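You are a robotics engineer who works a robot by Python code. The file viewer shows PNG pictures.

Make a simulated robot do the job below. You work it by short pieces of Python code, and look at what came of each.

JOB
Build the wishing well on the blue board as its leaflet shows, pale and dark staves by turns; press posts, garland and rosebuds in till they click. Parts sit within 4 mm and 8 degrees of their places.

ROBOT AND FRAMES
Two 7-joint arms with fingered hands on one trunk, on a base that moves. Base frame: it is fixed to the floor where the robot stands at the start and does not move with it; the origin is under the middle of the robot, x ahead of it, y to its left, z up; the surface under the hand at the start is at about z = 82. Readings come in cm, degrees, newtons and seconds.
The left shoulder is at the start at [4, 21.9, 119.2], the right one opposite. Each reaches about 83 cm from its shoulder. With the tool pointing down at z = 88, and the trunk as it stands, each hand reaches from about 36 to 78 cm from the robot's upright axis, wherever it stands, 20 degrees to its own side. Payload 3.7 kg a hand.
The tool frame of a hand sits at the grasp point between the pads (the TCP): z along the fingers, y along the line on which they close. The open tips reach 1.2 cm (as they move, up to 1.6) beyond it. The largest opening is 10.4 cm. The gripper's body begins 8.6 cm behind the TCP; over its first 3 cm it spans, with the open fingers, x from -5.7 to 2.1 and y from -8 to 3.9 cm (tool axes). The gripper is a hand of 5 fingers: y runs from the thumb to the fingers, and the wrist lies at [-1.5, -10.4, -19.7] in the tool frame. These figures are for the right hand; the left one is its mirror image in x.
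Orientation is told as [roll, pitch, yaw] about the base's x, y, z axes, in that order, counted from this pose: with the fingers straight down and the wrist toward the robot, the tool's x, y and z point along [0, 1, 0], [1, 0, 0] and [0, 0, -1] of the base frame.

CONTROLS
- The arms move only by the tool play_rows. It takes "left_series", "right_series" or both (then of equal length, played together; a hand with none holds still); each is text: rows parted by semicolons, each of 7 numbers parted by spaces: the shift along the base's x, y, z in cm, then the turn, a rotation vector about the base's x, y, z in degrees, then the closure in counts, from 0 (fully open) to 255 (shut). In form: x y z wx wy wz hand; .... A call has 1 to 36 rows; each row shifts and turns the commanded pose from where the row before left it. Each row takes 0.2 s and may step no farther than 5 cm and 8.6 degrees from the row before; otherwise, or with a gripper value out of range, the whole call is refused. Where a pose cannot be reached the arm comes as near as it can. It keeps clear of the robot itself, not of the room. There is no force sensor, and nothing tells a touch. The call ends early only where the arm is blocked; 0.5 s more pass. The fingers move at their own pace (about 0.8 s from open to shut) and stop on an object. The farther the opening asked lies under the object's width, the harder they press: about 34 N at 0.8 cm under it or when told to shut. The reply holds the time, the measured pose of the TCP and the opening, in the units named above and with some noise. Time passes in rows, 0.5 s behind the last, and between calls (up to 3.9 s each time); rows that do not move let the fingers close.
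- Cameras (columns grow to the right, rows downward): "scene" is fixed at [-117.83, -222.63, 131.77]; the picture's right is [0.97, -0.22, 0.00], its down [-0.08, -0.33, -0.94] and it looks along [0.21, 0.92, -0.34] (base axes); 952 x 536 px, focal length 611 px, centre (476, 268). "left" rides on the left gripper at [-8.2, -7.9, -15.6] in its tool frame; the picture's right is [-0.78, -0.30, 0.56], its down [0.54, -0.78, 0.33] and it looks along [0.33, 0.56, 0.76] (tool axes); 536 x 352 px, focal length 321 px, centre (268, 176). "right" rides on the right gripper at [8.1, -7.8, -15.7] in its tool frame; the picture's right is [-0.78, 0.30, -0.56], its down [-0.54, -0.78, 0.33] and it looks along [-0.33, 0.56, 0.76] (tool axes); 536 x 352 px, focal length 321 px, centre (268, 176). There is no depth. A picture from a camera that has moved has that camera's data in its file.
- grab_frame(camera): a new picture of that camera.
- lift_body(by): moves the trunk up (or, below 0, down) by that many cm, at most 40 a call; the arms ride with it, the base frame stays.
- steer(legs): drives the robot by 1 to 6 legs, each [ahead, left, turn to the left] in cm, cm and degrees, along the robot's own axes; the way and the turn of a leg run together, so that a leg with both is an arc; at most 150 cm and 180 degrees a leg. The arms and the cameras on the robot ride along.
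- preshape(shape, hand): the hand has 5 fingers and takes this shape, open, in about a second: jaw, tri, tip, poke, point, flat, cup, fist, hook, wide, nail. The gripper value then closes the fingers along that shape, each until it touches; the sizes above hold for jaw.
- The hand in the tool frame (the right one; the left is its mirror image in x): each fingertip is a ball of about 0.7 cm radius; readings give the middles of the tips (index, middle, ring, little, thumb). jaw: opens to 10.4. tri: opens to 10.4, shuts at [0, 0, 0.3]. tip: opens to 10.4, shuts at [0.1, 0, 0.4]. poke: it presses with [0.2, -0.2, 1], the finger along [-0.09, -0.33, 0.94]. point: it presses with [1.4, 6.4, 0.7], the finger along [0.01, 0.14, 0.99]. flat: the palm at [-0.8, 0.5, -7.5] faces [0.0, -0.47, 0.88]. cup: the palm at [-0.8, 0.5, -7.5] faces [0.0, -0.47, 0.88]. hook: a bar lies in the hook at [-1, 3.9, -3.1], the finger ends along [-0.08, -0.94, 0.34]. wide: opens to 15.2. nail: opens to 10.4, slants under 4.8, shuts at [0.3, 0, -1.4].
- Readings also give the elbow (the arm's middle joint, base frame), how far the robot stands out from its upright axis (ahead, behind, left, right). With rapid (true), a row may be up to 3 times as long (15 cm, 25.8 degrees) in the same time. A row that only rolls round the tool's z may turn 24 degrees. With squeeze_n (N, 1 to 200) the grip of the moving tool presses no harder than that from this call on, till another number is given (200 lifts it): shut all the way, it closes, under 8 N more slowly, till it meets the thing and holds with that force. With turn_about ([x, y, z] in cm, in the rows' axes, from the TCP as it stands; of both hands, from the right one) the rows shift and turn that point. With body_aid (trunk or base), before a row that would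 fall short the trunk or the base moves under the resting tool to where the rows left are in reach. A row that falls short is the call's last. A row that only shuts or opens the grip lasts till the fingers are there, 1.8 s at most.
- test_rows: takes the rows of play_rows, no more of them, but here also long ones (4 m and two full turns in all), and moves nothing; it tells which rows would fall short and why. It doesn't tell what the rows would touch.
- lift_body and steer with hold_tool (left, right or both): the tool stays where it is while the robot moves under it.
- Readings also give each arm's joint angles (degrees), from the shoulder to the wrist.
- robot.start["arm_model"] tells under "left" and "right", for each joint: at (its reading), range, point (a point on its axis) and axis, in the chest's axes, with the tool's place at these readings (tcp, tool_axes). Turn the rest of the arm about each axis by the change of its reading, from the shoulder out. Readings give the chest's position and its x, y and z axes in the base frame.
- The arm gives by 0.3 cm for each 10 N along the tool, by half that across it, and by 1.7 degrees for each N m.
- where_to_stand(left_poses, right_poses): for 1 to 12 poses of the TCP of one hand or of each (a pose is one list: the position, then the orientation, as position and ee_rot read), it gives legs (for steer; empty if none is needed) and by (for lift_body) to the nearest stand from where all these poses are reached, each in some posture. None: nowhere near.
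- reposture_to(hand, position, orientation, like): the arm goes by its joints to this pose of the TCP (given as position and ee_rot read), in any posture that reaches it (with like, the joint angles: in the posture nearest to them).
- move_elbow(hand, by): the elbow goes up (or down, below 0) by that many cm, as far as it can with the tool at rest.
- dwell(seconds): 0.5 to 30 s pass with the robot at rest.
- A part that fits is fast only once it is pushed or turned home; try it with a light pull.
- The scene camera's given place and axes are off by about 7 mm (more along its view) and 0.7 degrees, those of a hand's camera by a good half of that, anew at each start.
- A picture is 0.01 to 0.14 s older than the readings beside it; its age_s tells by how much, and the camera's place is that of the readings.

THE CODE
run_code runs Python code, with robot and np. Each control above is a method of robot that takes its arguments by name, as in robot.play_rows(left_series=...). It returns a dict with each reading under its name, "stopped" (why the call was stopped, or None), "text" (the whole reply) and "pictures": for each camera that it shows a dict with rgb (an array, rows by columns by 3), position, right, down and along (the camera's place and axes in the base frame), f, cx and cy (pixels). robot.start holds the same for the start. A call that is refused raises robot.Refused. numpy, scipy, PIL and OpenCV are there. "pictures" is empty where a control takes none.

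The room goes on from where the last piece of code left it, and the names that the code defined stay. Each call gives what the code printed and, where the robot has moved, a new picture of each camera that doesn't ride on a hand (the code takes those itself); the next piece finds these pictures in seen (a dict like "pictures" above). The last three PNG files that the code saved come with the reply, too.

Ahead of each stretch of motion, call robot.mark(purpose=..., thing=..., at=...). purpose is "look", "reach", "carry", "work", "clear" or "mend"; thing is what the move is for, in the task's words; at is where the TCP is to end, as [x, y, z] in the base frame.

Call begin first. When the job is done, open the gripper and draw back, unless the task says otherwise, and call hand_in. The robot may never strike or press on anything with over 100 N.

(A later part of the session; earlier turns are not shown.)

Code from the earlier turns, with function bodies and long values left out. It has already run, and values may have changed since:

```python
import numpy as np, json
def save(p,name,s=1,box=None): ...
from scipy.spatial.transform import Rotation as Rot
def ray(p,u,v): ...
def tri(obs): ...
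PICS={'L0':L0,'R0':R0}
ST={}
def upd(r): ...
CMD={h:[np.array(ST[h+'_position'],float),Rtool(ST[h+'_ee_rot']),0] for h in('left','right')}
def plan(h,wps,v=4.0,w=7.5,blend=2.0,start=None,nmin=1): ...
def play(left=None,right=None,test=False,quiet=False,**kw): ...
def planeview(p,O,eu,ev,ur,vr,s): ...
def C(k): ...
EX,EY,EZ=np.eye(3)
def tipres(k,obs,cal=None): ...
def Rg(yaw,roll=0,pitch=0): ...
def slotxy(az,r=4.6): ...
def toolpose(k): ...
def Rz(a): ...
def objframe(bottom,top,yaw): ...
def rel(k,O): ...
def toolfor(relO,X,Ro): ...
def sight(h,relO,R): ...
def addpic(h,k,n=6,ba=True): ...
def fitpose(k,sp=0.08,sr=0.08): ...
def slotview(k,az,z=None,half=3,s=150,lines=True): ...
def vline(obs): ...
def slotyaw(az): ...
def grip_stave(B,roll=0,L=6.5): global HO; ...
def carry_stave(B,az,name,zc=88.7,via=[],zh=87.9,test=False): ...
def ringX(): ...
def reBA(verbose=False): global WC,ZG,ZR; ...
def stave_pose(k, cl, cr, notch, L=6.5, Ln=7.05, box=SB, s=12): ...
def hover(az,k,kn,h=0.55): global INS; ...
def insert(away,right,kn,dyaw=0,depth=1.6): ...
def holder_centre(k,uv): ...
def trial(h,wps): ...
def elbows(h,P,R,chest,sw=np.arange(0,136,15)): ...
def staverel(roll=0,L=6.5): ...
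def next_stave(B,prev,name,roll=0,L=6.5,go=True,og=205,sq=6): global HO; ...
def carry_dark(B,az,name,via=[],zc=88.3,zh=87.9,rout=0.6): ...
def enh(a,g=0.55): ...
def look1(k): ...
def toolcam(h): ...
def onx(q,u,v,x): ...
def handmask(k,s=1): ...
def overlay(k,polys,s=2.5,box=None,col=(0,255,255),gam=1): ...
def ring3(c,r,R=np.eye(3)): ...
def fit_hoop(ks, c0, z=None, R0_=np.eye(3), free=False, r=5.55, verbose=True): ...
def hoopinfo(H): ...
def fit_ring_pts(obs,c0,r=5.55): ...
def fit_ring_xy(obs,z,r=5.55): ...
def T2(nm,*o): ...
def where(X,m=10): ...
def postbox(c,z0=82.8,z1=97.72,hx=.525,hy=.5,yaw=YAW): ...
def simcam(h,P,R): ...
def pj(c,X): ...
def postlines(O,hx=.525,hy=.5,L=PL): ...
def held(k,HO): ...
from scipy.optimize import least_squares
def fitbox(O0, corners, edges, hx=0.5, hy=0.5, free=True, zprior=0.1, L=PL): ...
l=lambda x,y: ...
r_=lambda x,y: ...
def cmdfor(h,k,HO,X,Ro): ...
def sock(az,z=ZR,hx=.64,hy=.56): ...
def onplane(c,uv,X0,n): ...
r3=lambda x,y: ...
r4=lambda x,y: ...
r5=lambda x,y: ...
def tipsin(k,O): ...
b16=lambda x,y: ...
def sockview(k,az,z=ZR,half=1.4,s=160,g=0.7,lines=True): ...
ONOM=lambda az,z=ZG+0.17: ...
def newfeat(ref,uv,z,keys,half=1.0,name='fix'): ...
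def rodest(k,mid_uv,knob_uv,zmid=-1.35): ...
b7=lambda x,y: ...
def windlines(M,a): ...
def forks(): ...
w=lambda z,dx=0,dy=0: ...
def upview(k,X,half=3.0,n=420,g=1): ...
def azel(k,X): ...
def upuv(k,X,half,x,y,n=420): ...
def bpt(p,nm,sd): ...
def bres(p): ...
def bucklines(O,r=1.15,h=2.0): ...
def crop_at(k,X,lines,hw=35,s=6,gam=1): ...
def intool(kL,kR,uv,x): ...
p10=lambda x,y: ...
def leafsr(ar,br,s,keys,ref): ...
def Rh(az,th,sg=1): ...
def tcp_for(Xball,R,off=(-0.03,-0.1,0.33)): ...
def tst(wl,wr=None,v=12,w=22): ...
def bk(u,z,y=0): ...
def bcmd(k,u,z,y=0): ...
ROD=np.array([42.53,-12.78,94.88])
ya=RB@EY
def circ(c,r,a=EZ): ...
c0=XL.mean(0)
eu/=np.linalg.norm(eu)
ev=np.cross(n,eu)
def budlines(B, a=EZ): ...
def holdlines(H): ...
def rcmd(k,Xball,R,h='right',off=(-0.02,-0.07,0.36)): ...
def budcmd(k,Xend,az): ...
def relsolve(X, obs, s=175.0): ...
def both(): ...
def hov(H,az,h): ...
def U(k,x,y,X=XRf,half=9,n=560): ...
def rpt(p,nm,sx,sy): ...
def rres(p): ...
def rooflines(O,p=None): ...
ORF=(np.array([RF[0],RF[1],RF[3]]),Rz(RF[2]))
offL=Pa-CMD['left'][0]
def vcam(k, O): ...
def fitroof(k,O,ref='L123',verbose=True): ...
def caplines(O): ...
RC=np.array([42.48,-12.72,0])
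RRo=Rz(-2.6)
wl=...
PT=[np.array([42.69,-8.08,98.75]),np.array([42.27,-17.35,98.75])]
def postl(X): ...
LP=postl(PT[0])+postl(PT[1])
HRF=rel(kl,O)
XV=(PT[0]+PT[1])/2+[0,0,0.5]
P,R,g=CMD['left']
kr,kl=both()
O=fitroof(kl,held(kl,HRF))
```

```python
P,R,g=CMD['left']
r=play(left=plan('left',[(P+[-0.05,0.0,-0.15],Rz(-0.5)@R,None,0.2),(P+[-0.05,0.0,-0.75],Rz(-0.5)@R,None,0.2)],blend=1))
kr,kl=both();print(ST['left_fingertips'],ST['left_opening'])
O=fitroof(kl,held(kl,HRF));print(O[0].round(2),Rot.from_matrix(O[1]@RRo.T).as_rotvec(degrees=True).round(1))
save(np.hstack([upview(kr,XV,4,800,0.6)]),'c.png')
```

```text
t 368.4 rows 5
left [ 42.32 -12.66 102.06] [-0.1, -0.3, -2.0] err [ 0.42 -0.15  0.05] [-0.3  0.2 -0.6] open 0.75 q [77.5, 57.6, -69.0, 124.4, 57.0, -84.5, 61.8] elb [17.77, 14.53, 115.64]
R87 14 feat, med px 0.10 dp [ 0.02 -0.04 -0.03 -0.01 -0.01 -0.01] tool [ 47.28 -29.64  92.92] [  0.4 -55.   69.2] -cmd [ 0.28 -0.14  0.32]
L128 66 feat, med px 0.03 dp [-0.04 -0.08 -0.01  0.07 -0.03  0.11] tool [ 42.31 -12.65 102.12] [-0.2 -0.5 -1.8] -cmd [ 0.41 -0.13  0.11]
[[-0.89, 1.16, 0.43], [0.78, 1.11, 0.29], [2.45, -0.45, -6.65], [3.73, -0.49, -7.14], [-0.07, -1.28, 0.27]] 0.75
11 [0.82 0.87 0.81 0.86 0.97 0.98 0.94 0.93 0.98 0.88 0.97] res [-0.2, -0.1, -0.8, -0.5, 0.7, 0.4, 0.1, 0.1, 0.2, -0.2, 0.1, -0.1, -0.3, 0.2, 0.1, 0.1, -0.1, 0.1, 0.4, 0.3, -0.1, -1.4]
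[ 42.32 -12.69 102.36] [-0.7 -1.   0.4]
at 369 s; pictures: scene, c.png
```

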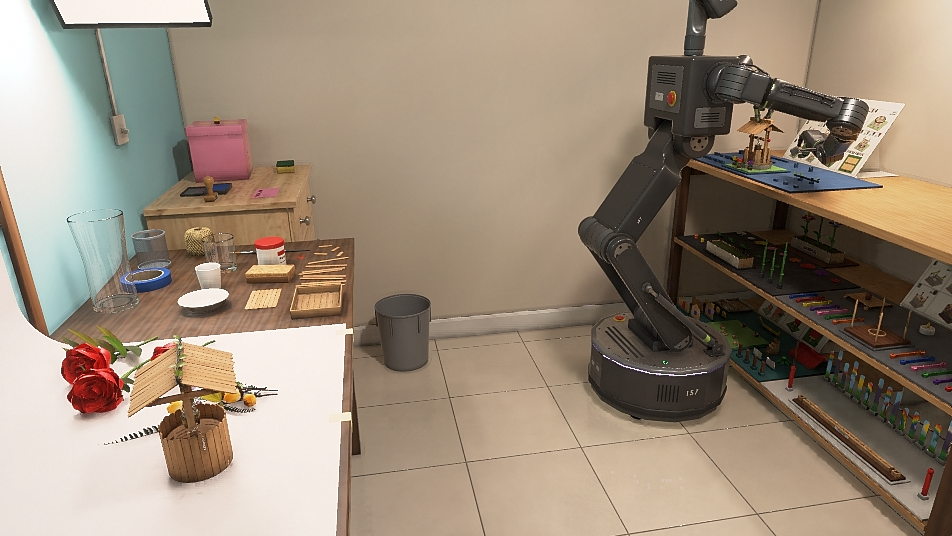

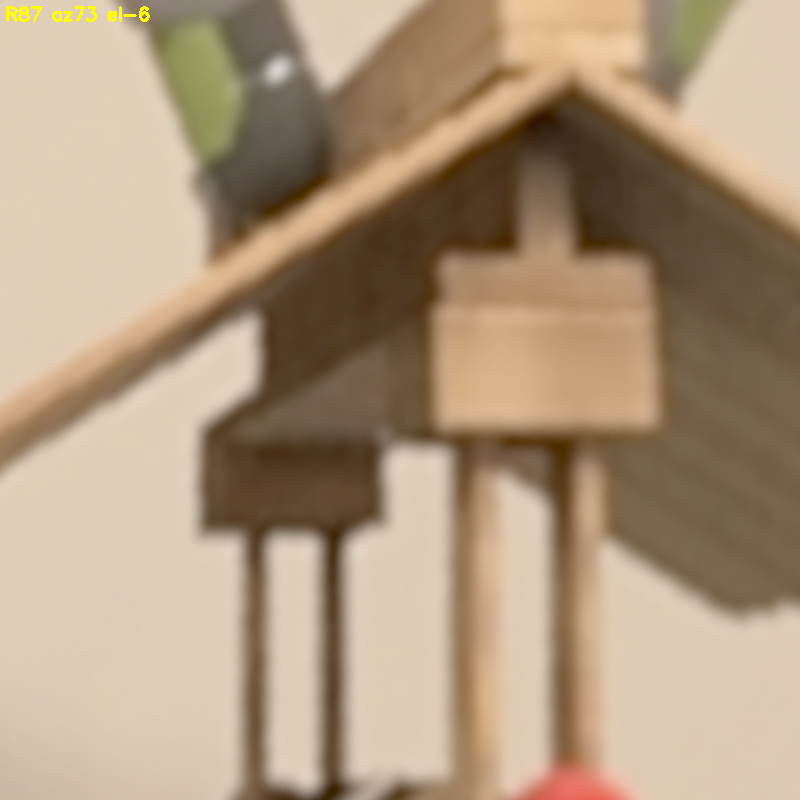

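```python
P,R,g=CMD['left']
r=play(left=plan('left',[(P+[0.04,0.0,-0.65],R,None,0.2)],blend=1))
kr,kl=both();print(ST['left_fingertips'],ST['left_opening'])
O=fitroof(kl,held(kl,HRF));print(O[0].round(2),Rot.from_matrix(O[1]@RRo.T).as_rotvec(degrees=True).round(1))
save(np.hstack([upview(kr,XV,4,800,0.6)]),'c.png')
```

```text
t 370.0 rows 4
left [ 42.55 -12.63 101.62] [-0.2, -0.4, -2.1] err [ 0.61 -0.12  0.26] [-0.4  0.1 -0.7] open 0.74 q [76.8, 57.4, -69.4, 124.3, 56.0, -83.9, 62.1] elb [17.78, 14.64, 115.27]
R88 14 feat, med px 0.10 dp [ 0.02 -0.04 -0.03 -0.01 -0.02 -0.  ] tool [ 47.28 -29.65  92.92] [  0.4 -55.   69.2] -cmd [ 0.28 -0.15  0.32]
L129 65 feat, med px 0.03 dp [-0.04 -0.1   0.03  0.05 -0.05  0.21] tool [ 42.41 -12.74 101.59] [-0.2 -0.5 -1.8] -cmd [ 0.46 -0.23  0.23]
[[-0.96, 1.12, 0.33], [0.78, 1.11, 0.29], [2.45, -0.45, -6.65], [3.73, -0.49, -7.14], [0.05, -1.21, 0.31]] 0.75
12 [0.83 0.88 0.82 0.85 0.8  0.97 0.98 0.98 0.98 0.97 0.87 0.97] res [-0.1, 0.1, 0.2, -0.2, -0.1, -0.3, -0.0, 0.3, 0.0, -0.0, 0.2, -0.2, 0.1, -0.1, -0.2, 0.2, -0.1, 0.2, -0.3, 0.1, 0.1, 0.2, 0.1, -0.4]
[ 42.43 -12.77 101.88] [-0.3  0.4  0.1]
at 371 s; pictures: scene, c.png
```

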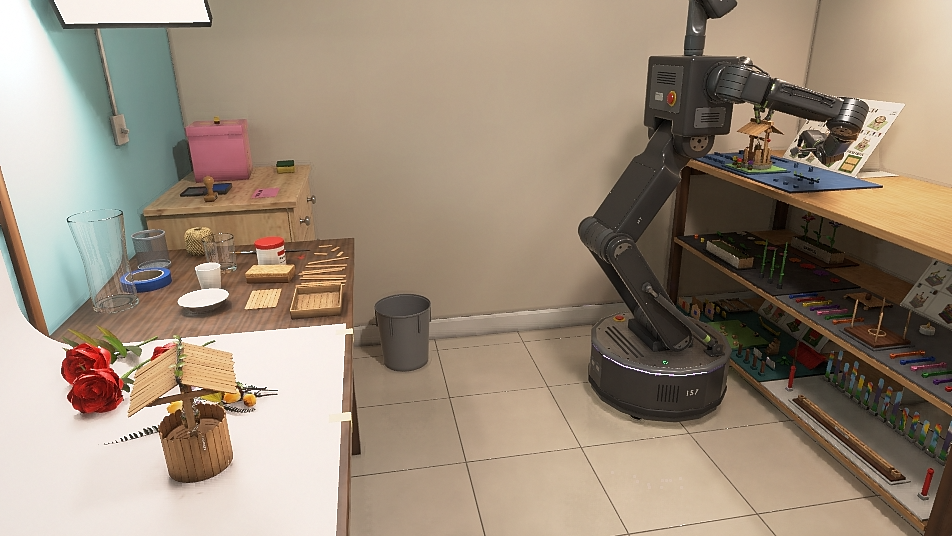

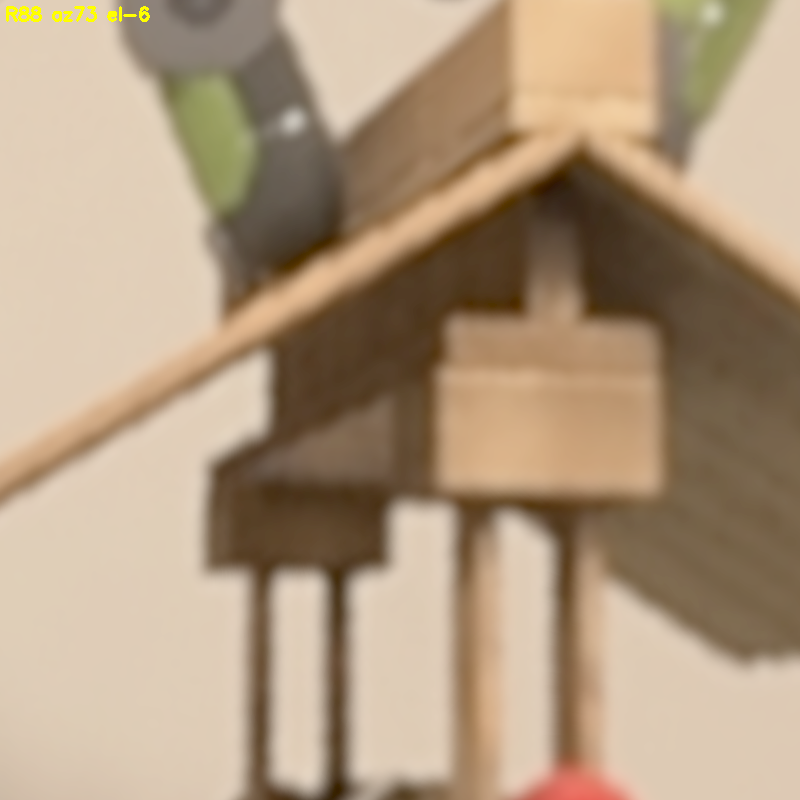

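```python
ORFf=O
XG=np.array([44.8,-37.9,84.3]);print(where(XG,10))
ks=['R1','R8','R11','R57','R60','L11']
ims=[upview(k,XG,8,800,0.6)[200:600] for k in ks]
save(np.vstack([np.hstack(ims[0:2]),np.hstack(ims[2:4]),np.hstack(ims[4:6])]),'a.png')
save(np.hstack([planeview(C('L125'),c0,eu,ev,(12,20.5),(-11,-3.5),90),planeview(C('L122'),c0,eu,ev,(1,9.5),(-11,-3.5),90)]),'b.png')
```

```text
R0(252,309 d43) R1(162,201 d41) L11(382,62 d32) L12(377,54 d31) L13(372,42 d30) L25(345,19 d38) L26(351,29 d39) L27(347,14 d37) R3(175,166 d19) R4(186,149 d17) R5(174,164 d19) R6(168,174 d21) R7(121,222 d19) R8(184,169 d19) R9(198,157 d17) R10(175,145 d17) R11(144,179 d19) L97(374,144 d49) L98(376,147 d48) L99(377,130 d50) R57(271,214 d29) R58(301,215 d28) L100(378,130 d50) R59(301,214 d28) R60(256,212 d30) L101(377,130 d50) L102(378,130 d50) L103(378,130 d50) L104(378,130 d50) L105(377,130 d50) L106(378,130 d50) L107(378,130 d50) L108(378,130 d50) R68(292,279 d27) L109(378,130 d50) R68b(293,279 d27) L110(378,130 d50) L111(378,130 d50) L112(377,130 d50) L113(378,130 d50) R73(302,152 d28) L114(377,130 d50) R73b(302,152 d28) L115(378,130 d50) L116(378,129 d50) L117(378,129 d50) L118(378,129 d50) L119(378,129 d50) L120(378,129 d50) L121(378,129 d50)
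at 371 s; pictures: a.png, b.png
```

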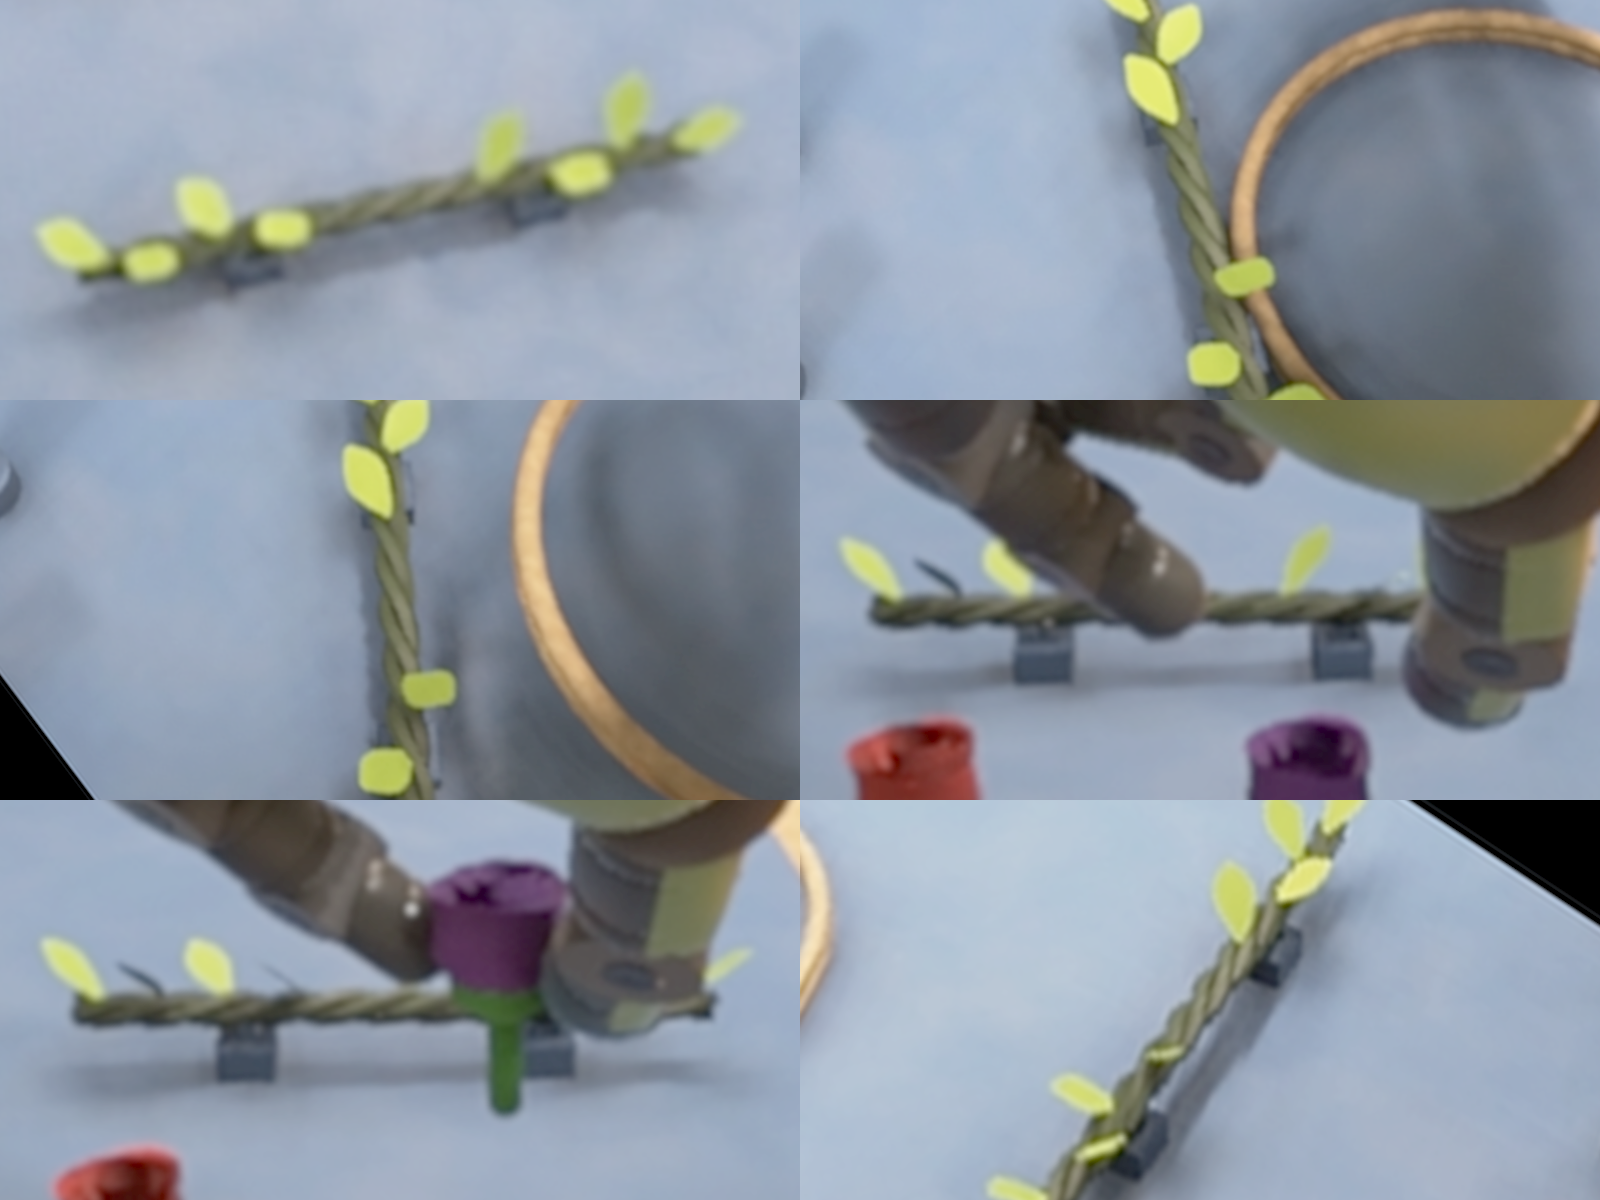

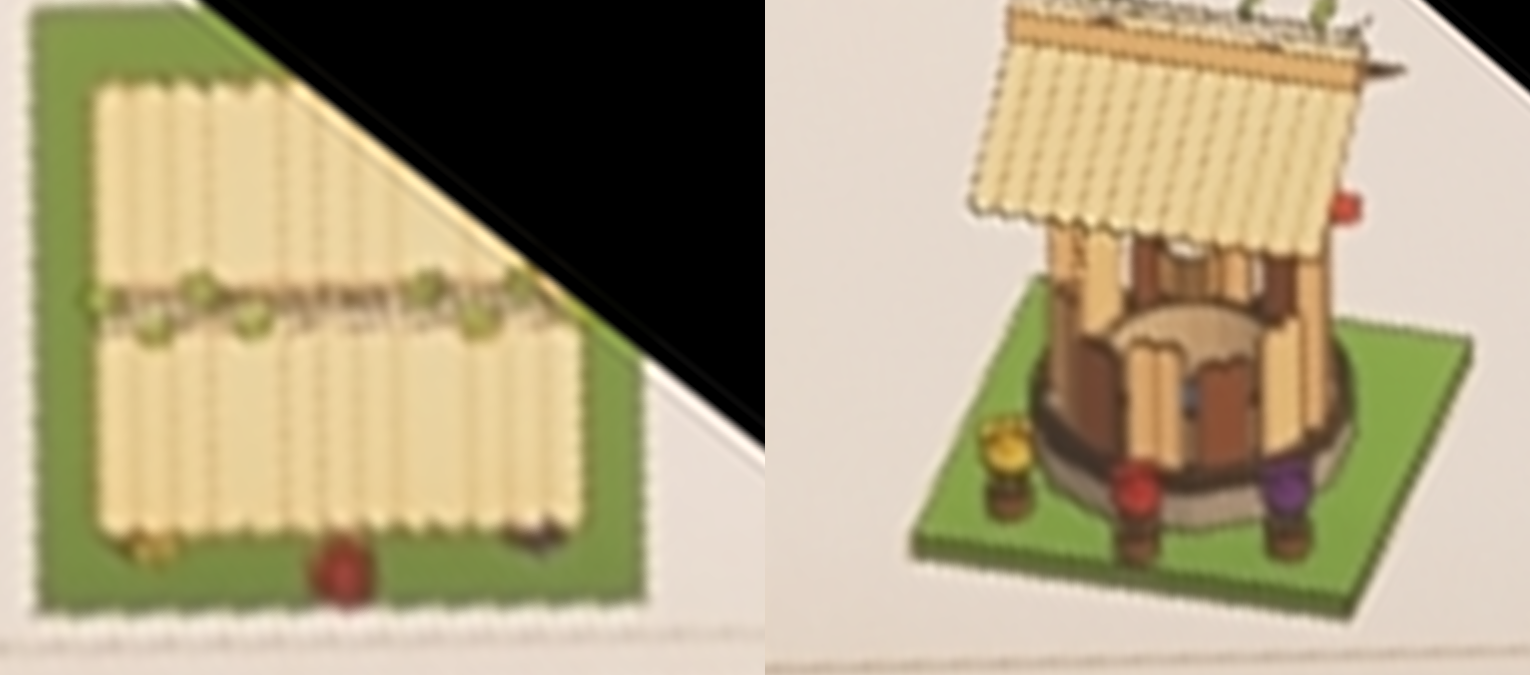

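```python
def UG(k,x,y): return (C(k),*upuv(k,XG,8,x,y+200,800))
EL,e=tri([UG('R1',78,272),UG('R60',73,212),UG('R57',70,210)]);print(EL.round(2),np.round(e,1).tolist())
ER,e=tri([UG('R1',700,142),UG('R60',715,203),UG('L11',532,35)]);print(ER.round(2),np.round(e,1).tolist())
# cord line from side points
pts=[('R8',380,150),('R8',418,275),('R8',445,380),('R11',390,150),('R11',402,250),('R11',412,340),('L11',420,185),('L11',375,250),('L11',335,300),('R1',350,212),('R1',450,192),('R60',120,213),('R60',350,208),('R57',480,207),('R57',150,211)]
def gres(p):
    M=np.array([p[0],-37.9,p[1]]);a=Rz(p[2])@EY;o=[]
    for k,x,y in pts:
        c,u,v=UG(k,x,y);O_,d=ray(c,u,v);n_=np.cross(d,a);o.append((M-O_)@n_/np.linalg.norm(n_))
    return np.array(o)
r=least_squares(gres,[44.8,84.3,-2]);print(r.x.round(2),r.fun.round(2))
def garlines(O,pe=1.3):
    X,R=O;f=lambda q:X+np.array(q,float)@R.T
    out=[f([(0,-6.35,0),(0,6.35,0)])]+[circ(X+R@[0,s,0],.33,R[:,1]) for s in(-6.35,0,6.35)]
    for s in(-3,3): out+=[f([(0,s,0),(0,s,-pe)]),f([(.2,s+.2,-pe),(.2,s-.2,-pe),(-.2,s-.2,-pe),(-.2,s+.2,-pe),(.2,s+.2,-pe)])]
    return out
OG=(np.array([r.x[0],(EL[1]+ER[1])/2,r.x[1]]),Rz(r.x[2]));print(OG[0])
ims=[crop_at(k,OG[0],garlines(OG),hw,540/(2*hw),0.7)[:540,:540] for k,hw in(('R1',60),('R60',90),('L11',75),('R8',135),('R68',90),('L13',75))]
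save(np.vstack([np.hstack(ims[:3]),np.hstack(ims[3:])]),'a.png')
ims=[upview(k,OG[0]+OG[1]@[0,s,-0.6],1.5,400,0.55) for k,s in(('R60',3),('R57',-3),('R68',3),('L11',3))]
ims+=[upview(k,X,1.5,400,1.3) for k,X in(('L123',ORF[0]+ORF[1]@[0,-3,0]),('L122',ORF[0]+ORF[1]@[0,3,0]),('L91',ORF[0]+ORF[1]@[0,-3,0]),(kl,O[0]+O[1]@[0,-3,0]))]
save(np.vstack([np.hstack(ims[:4]),np.hstack(ims[4:])]),'b.png')
```

```text
[ 45.09 -31.36  84.14] [[-0.1, -0.0], [0.2, -0.2], [-0.2, 0.3]]
[ 44.5  -44.17  84.08] [[0.2, -0.1], [-0.6, -0.8], [-0.0, -0.7]]
[44.73 84.17 -1.61] [ 0.03 -0.02  0.03  0.02 -0.01 -0.01  0.03  0.06  0.   -0.1  -0.04  0.01
 -0.    0.02 -0.01]
[ 44.73219101 -37.76344406  84.17176373]
at 371 s; pictures: a.png, b.png
```

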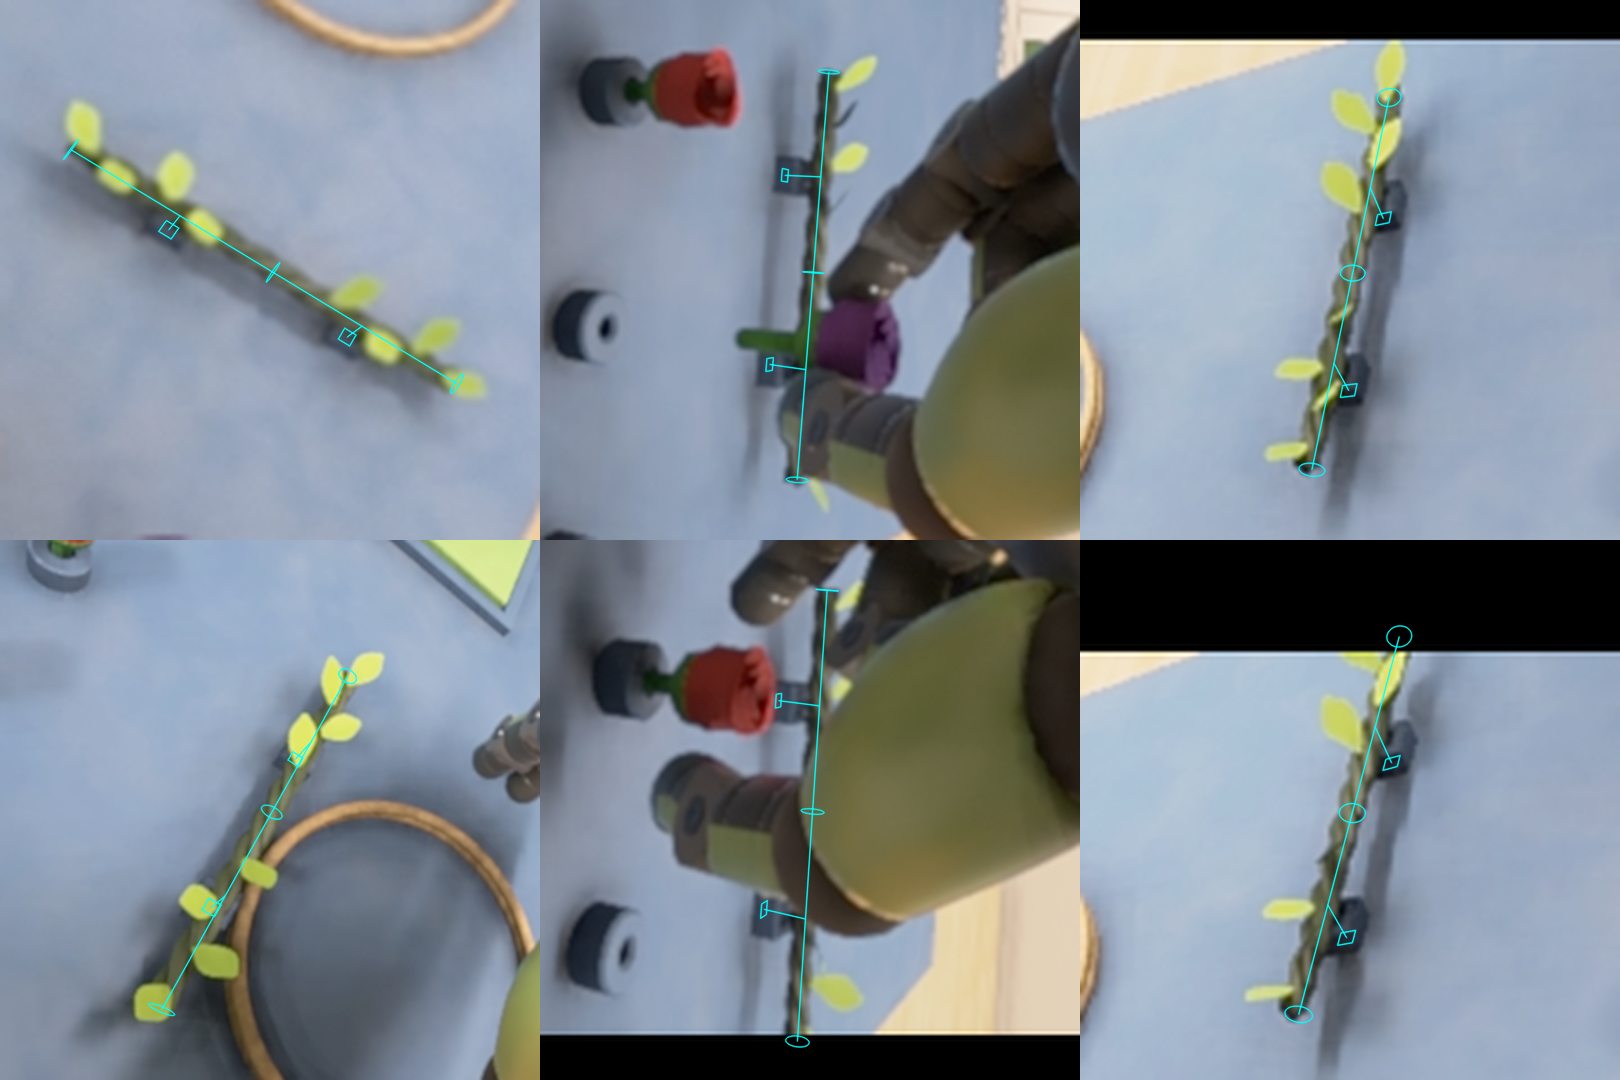

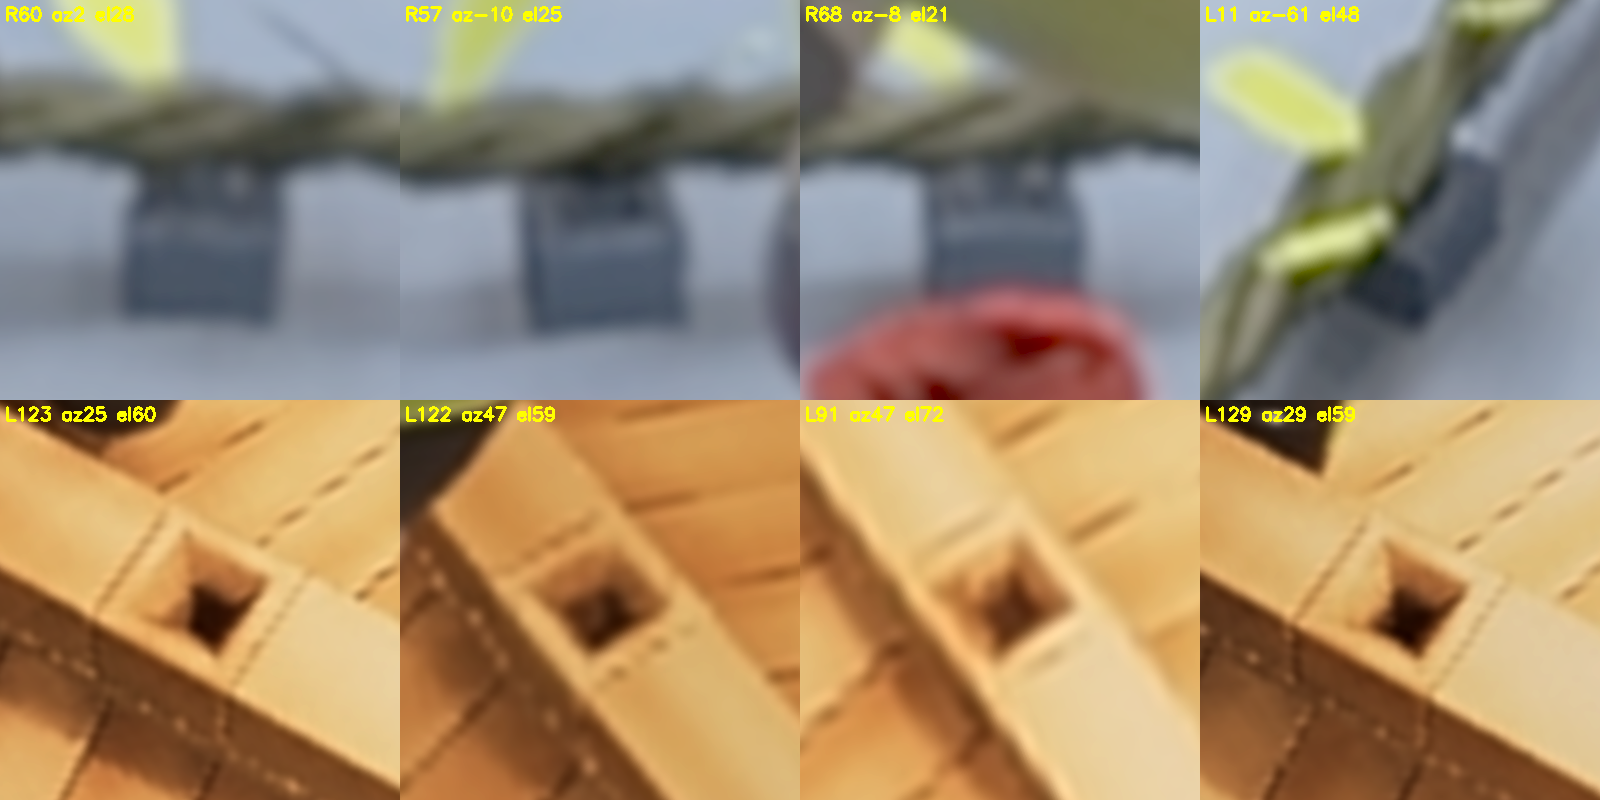

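```python
OG=(np.array([44.78,-37.78,84.15]),Rz(-2.4))
HR=[O[0]+O[1]@[0,s,0] for s in(3,-3)];print(HR)
PLo,RLo=np.array([48.0,1.0,96.6]),Rg(-75,0,-40)
c=simcam('left',PLo+offL,RLo);print(c['position'],pj(c,np.array(HR+[O[0]+[0,0,4],(42.4,-12.8,86),(35,-12.4,86)])).round())
P0,R0,g=CMD['left']
wl=[(P0+[-0.06,0,0.12],R0,200,0.1),(P0+[-0.06,0,0.3],R0,190,0.2),(P0+[0,0.3,2.6],R0,190,1.5),(np.array([44.5,-3.5,104.5]),Rg(-35,0,-15),190,3),(np.array([47,0.5,102]),Rg(-62,0,-32),190,2.5),(PLo,RLo,190,2)]
RG=Rg(-2.4);PGh=np.array([44.6,-37.8,89.8])
wr=[(np.array([46,-35,92]),Rg(30,0,-25),190,2),(PGh,RG,190,2)]
pl=plan('left',wl);pr=plan('right',wr);print(len(pl),len(pr))
r=play(left=pl,right=pr,test=True)
trial('right',[(PGh,RG,190),(PGh-[0,0,5.7],RG,190),(np.array([43.5,-30,104]),RG,190),(np.array([42.4,-12.8,105]),RG,190),(np.array([42.4,-12.8,101.5]),RG,190)])
print(elbows('right',np.array([42.4,-12.8,102]),RG,ST['chest position']))
```

```text
[array([ 42.56409036,  -9.77660679, 101.86125918]), array([ 42.29988079, -15.77071014, 101.89156264])]
[ 36.34673166  14.1752255  103.71656478] [[332.  62.]
 [346.  45.]
 [309.   8.]
 [439. 201.]
 [539. 167.]]
17 14
every row is in reach
left fingertips at the last pose, as now bent (base frame): [[47.7, -0.5, 97.0], [49.5, 0.0, 97.1], [49.7, 5.9, 101.4], [50.8, 6.5, 101.8], [48.3, 1.5, 95.6]]
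right fingertips at the last pose, as now bent (base frame): [[46.8, -37.9, 89.7], [44.3, -38.5, 94.8], [43.9, -40.2, 95.7], [43.7, -41.3, 96.2], [42.6, -37.7, 89.8]]
right hand would fall short: row 9 (row 9: the arm would meet the other arm; short by 5.1 cm and 0.0 degrees; the last pose is in reach with the trunk moved by -10.0 cm; with body_aid the robot looks for a place from which the rows are in reach)

d 52 0:(y-32.7 z104 j99) 15:(y-35.2 z105 j102) 30:(y-37.6 z106 j103) 45:(y-39.7 z109 j103) 60:(y-41.4 z112 j100) 75:(y-42.5 z116 j95) 90:(y-43.0 z120 j89) 105:(y-42.9 z124 j82) 120:(y-42.0 z128 j75) 135:(y-40.6 z131 j67)
at 371 s; pictures: scene
```

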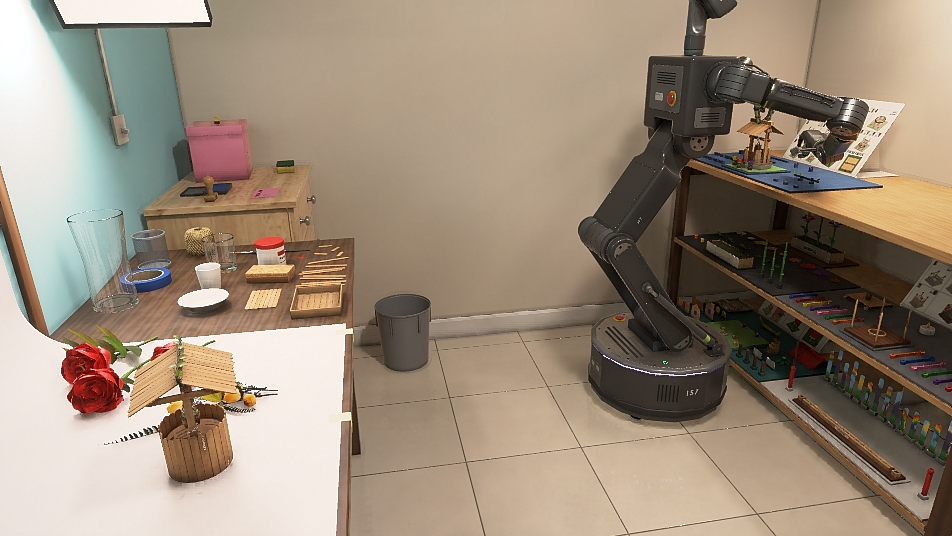

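```python
PLo,RLo=np.array([48.0,0.6,99.1]),Rg(-75,0,-48)
wl[-2]=(np.array([47,0.3,102.5]),Rg(-62,0,-36),190,2.5);wl[-1]=(PLo,RLo,190,2)
pl=plan('left',wl);pr=[list(CMD['right'])]*4+plan('right',wr)
robot.mark(purpose='reach',thing='garland',at=[44.78,-37.78,84.5])
r=play(left=pl,right=pr,squeeze_n=10)
r=upd(robot.preshape(shape='tri',hand='right'));CMD['right'][2]=0
kr,kl=both();print(ST['right_fingertips'])
save(overlay(kl,rooflines(O)+caplines(O)+windlines(ROD,ya),2.5),'a.png');save(overlay(kr,garlines(OG),2.5),'b.png')
```

```text
t 376.0 rows 18
left [48.57  0.37 99.11] [0.2, -47.9, -75.7] err [ 0.57 -0.23  0.01] [ 0.1 -0.1 -0.6] open 2.58 q [51.3, 53.1, -42.4, 48.4, 148.8, -88.3, -94.2] elb [16.14, 13.36, 107.95]
right [ 44.84 -37.78  89.99] [-0.4, -0.1, -2.6] err [0.24 0.02 0.19] [-0.4 -0.1 -0.2] open 2.94 q [38.4, 12.2, -46.0, 107.8, 8.2, -100.9, 49.6] elb [19.91, -60.53, 95.61]
few features 1
L130 14 feat, med px 0.04 dp [-0.04 -0.01 -0.06 -0.01  0.05 -0.  ] tool [48.4   0.63 99.05] [  0.2 -48.  -75.8] -cmd [ 0.4   0.03 -0.05]
[[0.89, 5.36, 0.35], [-0.92, 5.87, 0.38], [-2.44, -0.69, -5.6], [-3.59, -0.76, -6.1], [0.07, -6.02, 0.19]]
at 379 s; pictures: scene, a.png, b.png
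```

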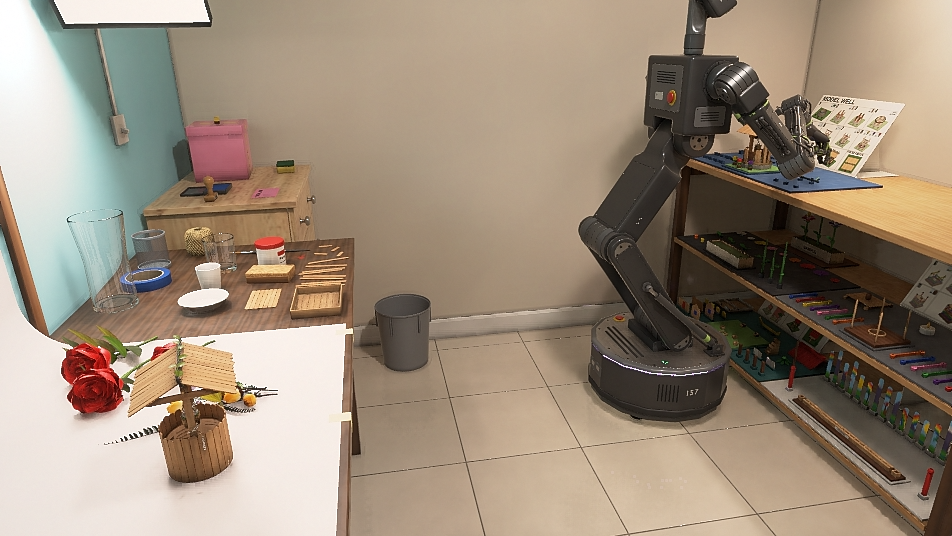

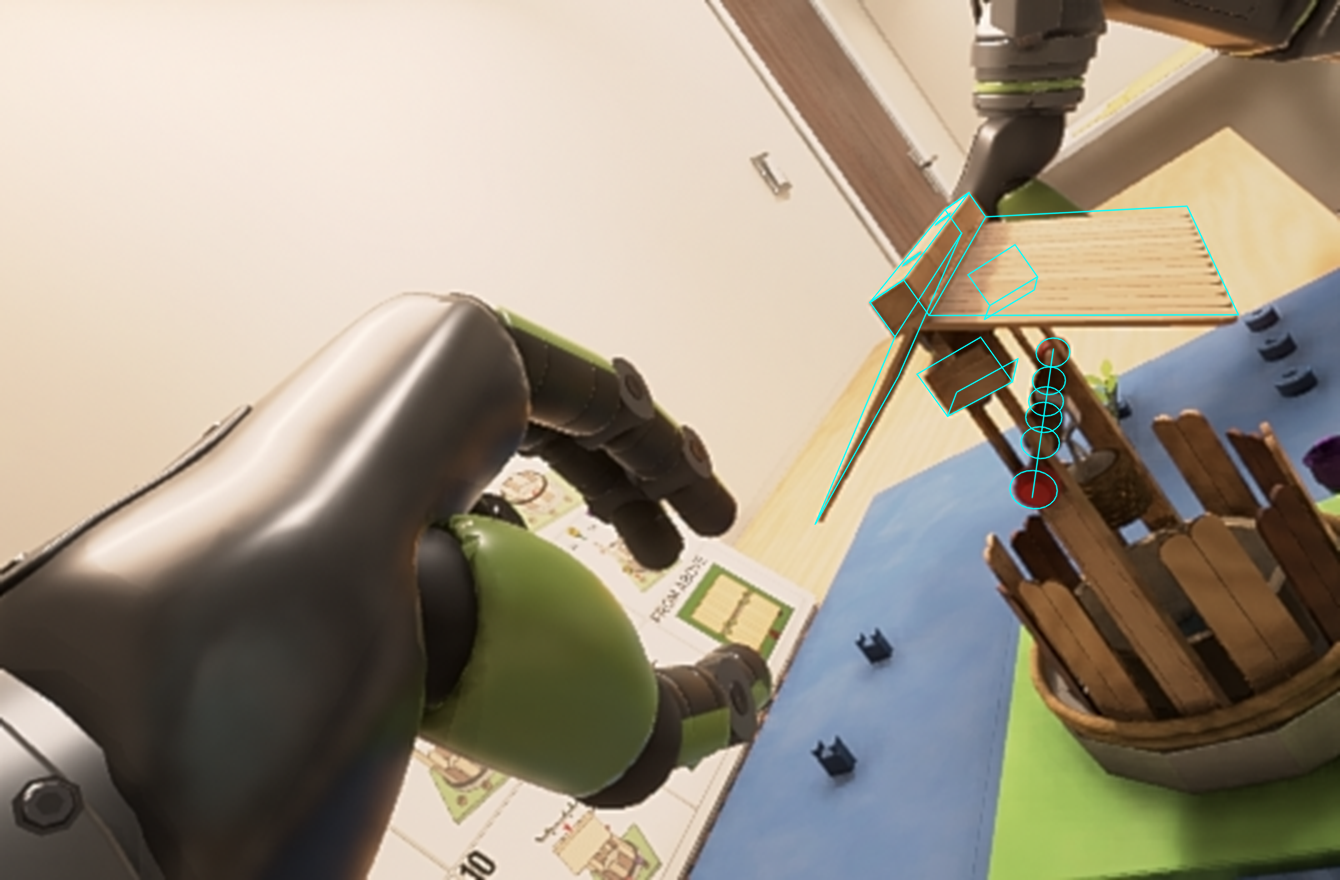

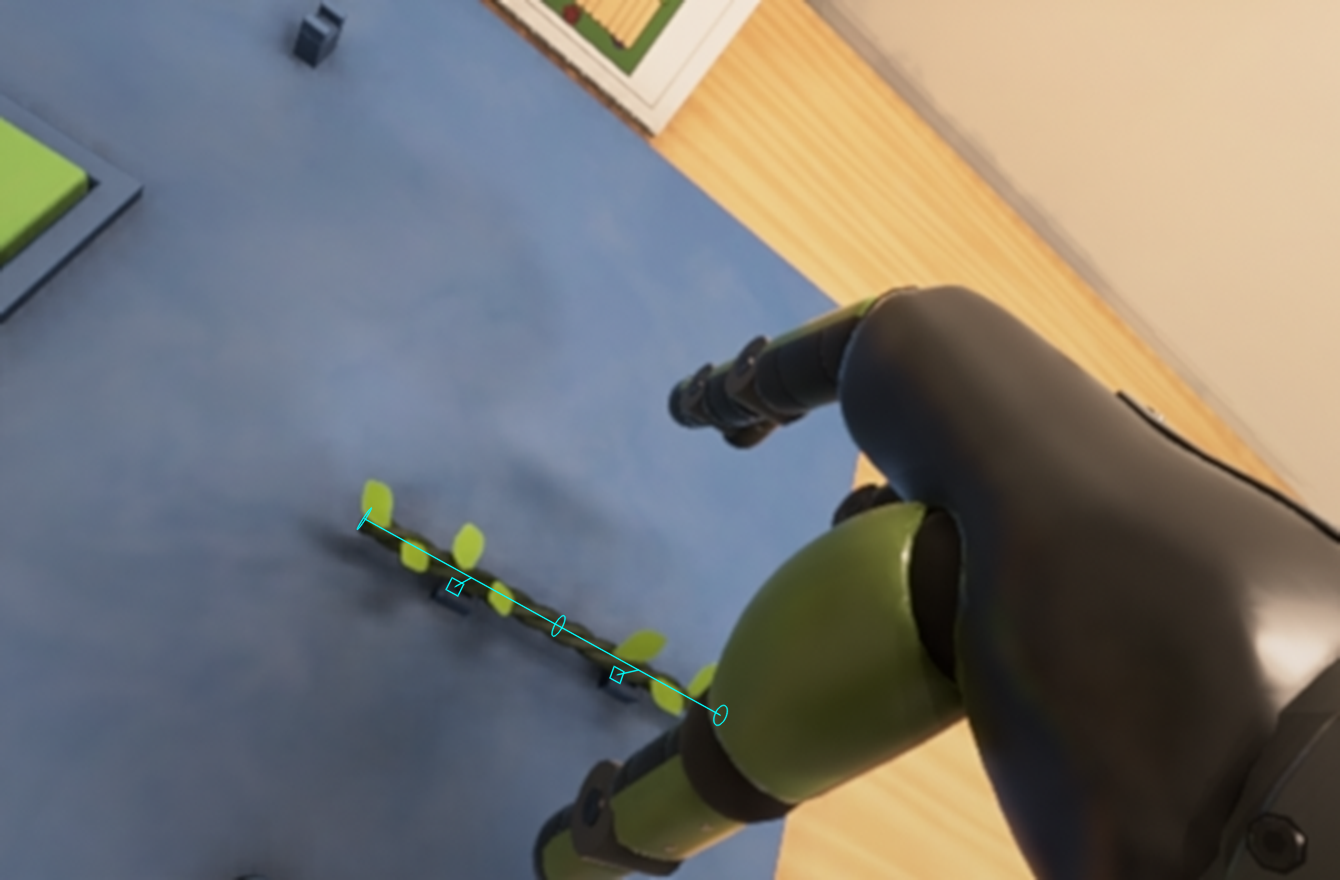

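```python
offG=np.array([0.22,0.07,0.28]);RGc=Rot.from_rotvec([0.35,0.1,0.2],degrees=True).as_matrix()@RG
Pt=OG[0]+[-0.04,0,0.0]-RG@np.array([0.0,-0.03,0.35]);Pc=Pt-offG
play(right=plan('right',[(Pc+[0,0,2.4],RGc,207,1.1),(Pc,RGc,207,0.7)]),squeeze_n=10)
kr,kl=both();print(ST['right_fingertips'],ST['right_opening'])
Pa,Ra=toolpose(kr);tp=np.array(ST['right_fingertips'])[[0,1,4]];print(((Pa+tp@Ra.T-OG[0])@OG[1]).round(2))
bl=[circ(Pa+Ra@t,0.7,C(kr)['position']-Pa) for t in tp]
save(overlay(kr,garlines(OG)+bl,6,(130,150,340,320),gam=0.6),'a.png');save(crop_at(kl,OG[0],garlines(OG)+bl,35,10,0.8),'b.png');save(PICS[kr],'c.png',2)
```

```text
t 383.0 rows 8
right [ 44.6  -37.78  84.58] [-0.1, -0.3, -2.5] err [0.05 0.07 0.36] [-0.5 -0.4 -0.3] open 1.86 q [33.1, 13.5, -47.9, 104.0, 4.9, -92.3, 51.1] elb [17.56, -61.16, 93.65]
few features 0
L131 14 feat, med px 0.04 dp [-0.04 -0.01 -0.06 -0.01  0.05 -0.  ] tool [48.41  0.62 99.05] [  0.2 -48.  -75.8] -cmd [ 0.41  0.02 -0.05]
[[0.86, 1.58, 0.39], [-0.82, 1.72, 0.36], [-2.44, -0.69, -5.6], [-3.64, -0.75, -6.0], [-0.03, -1.8, 0.35]] 2.1
[[ 1.5   0.69  0.15]
 [ 1.63 -0.99  0.19]
 [-1.88 -0.18  0.17]]
at 383 s; pictures: scene, a.png, b.png, c.png
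```

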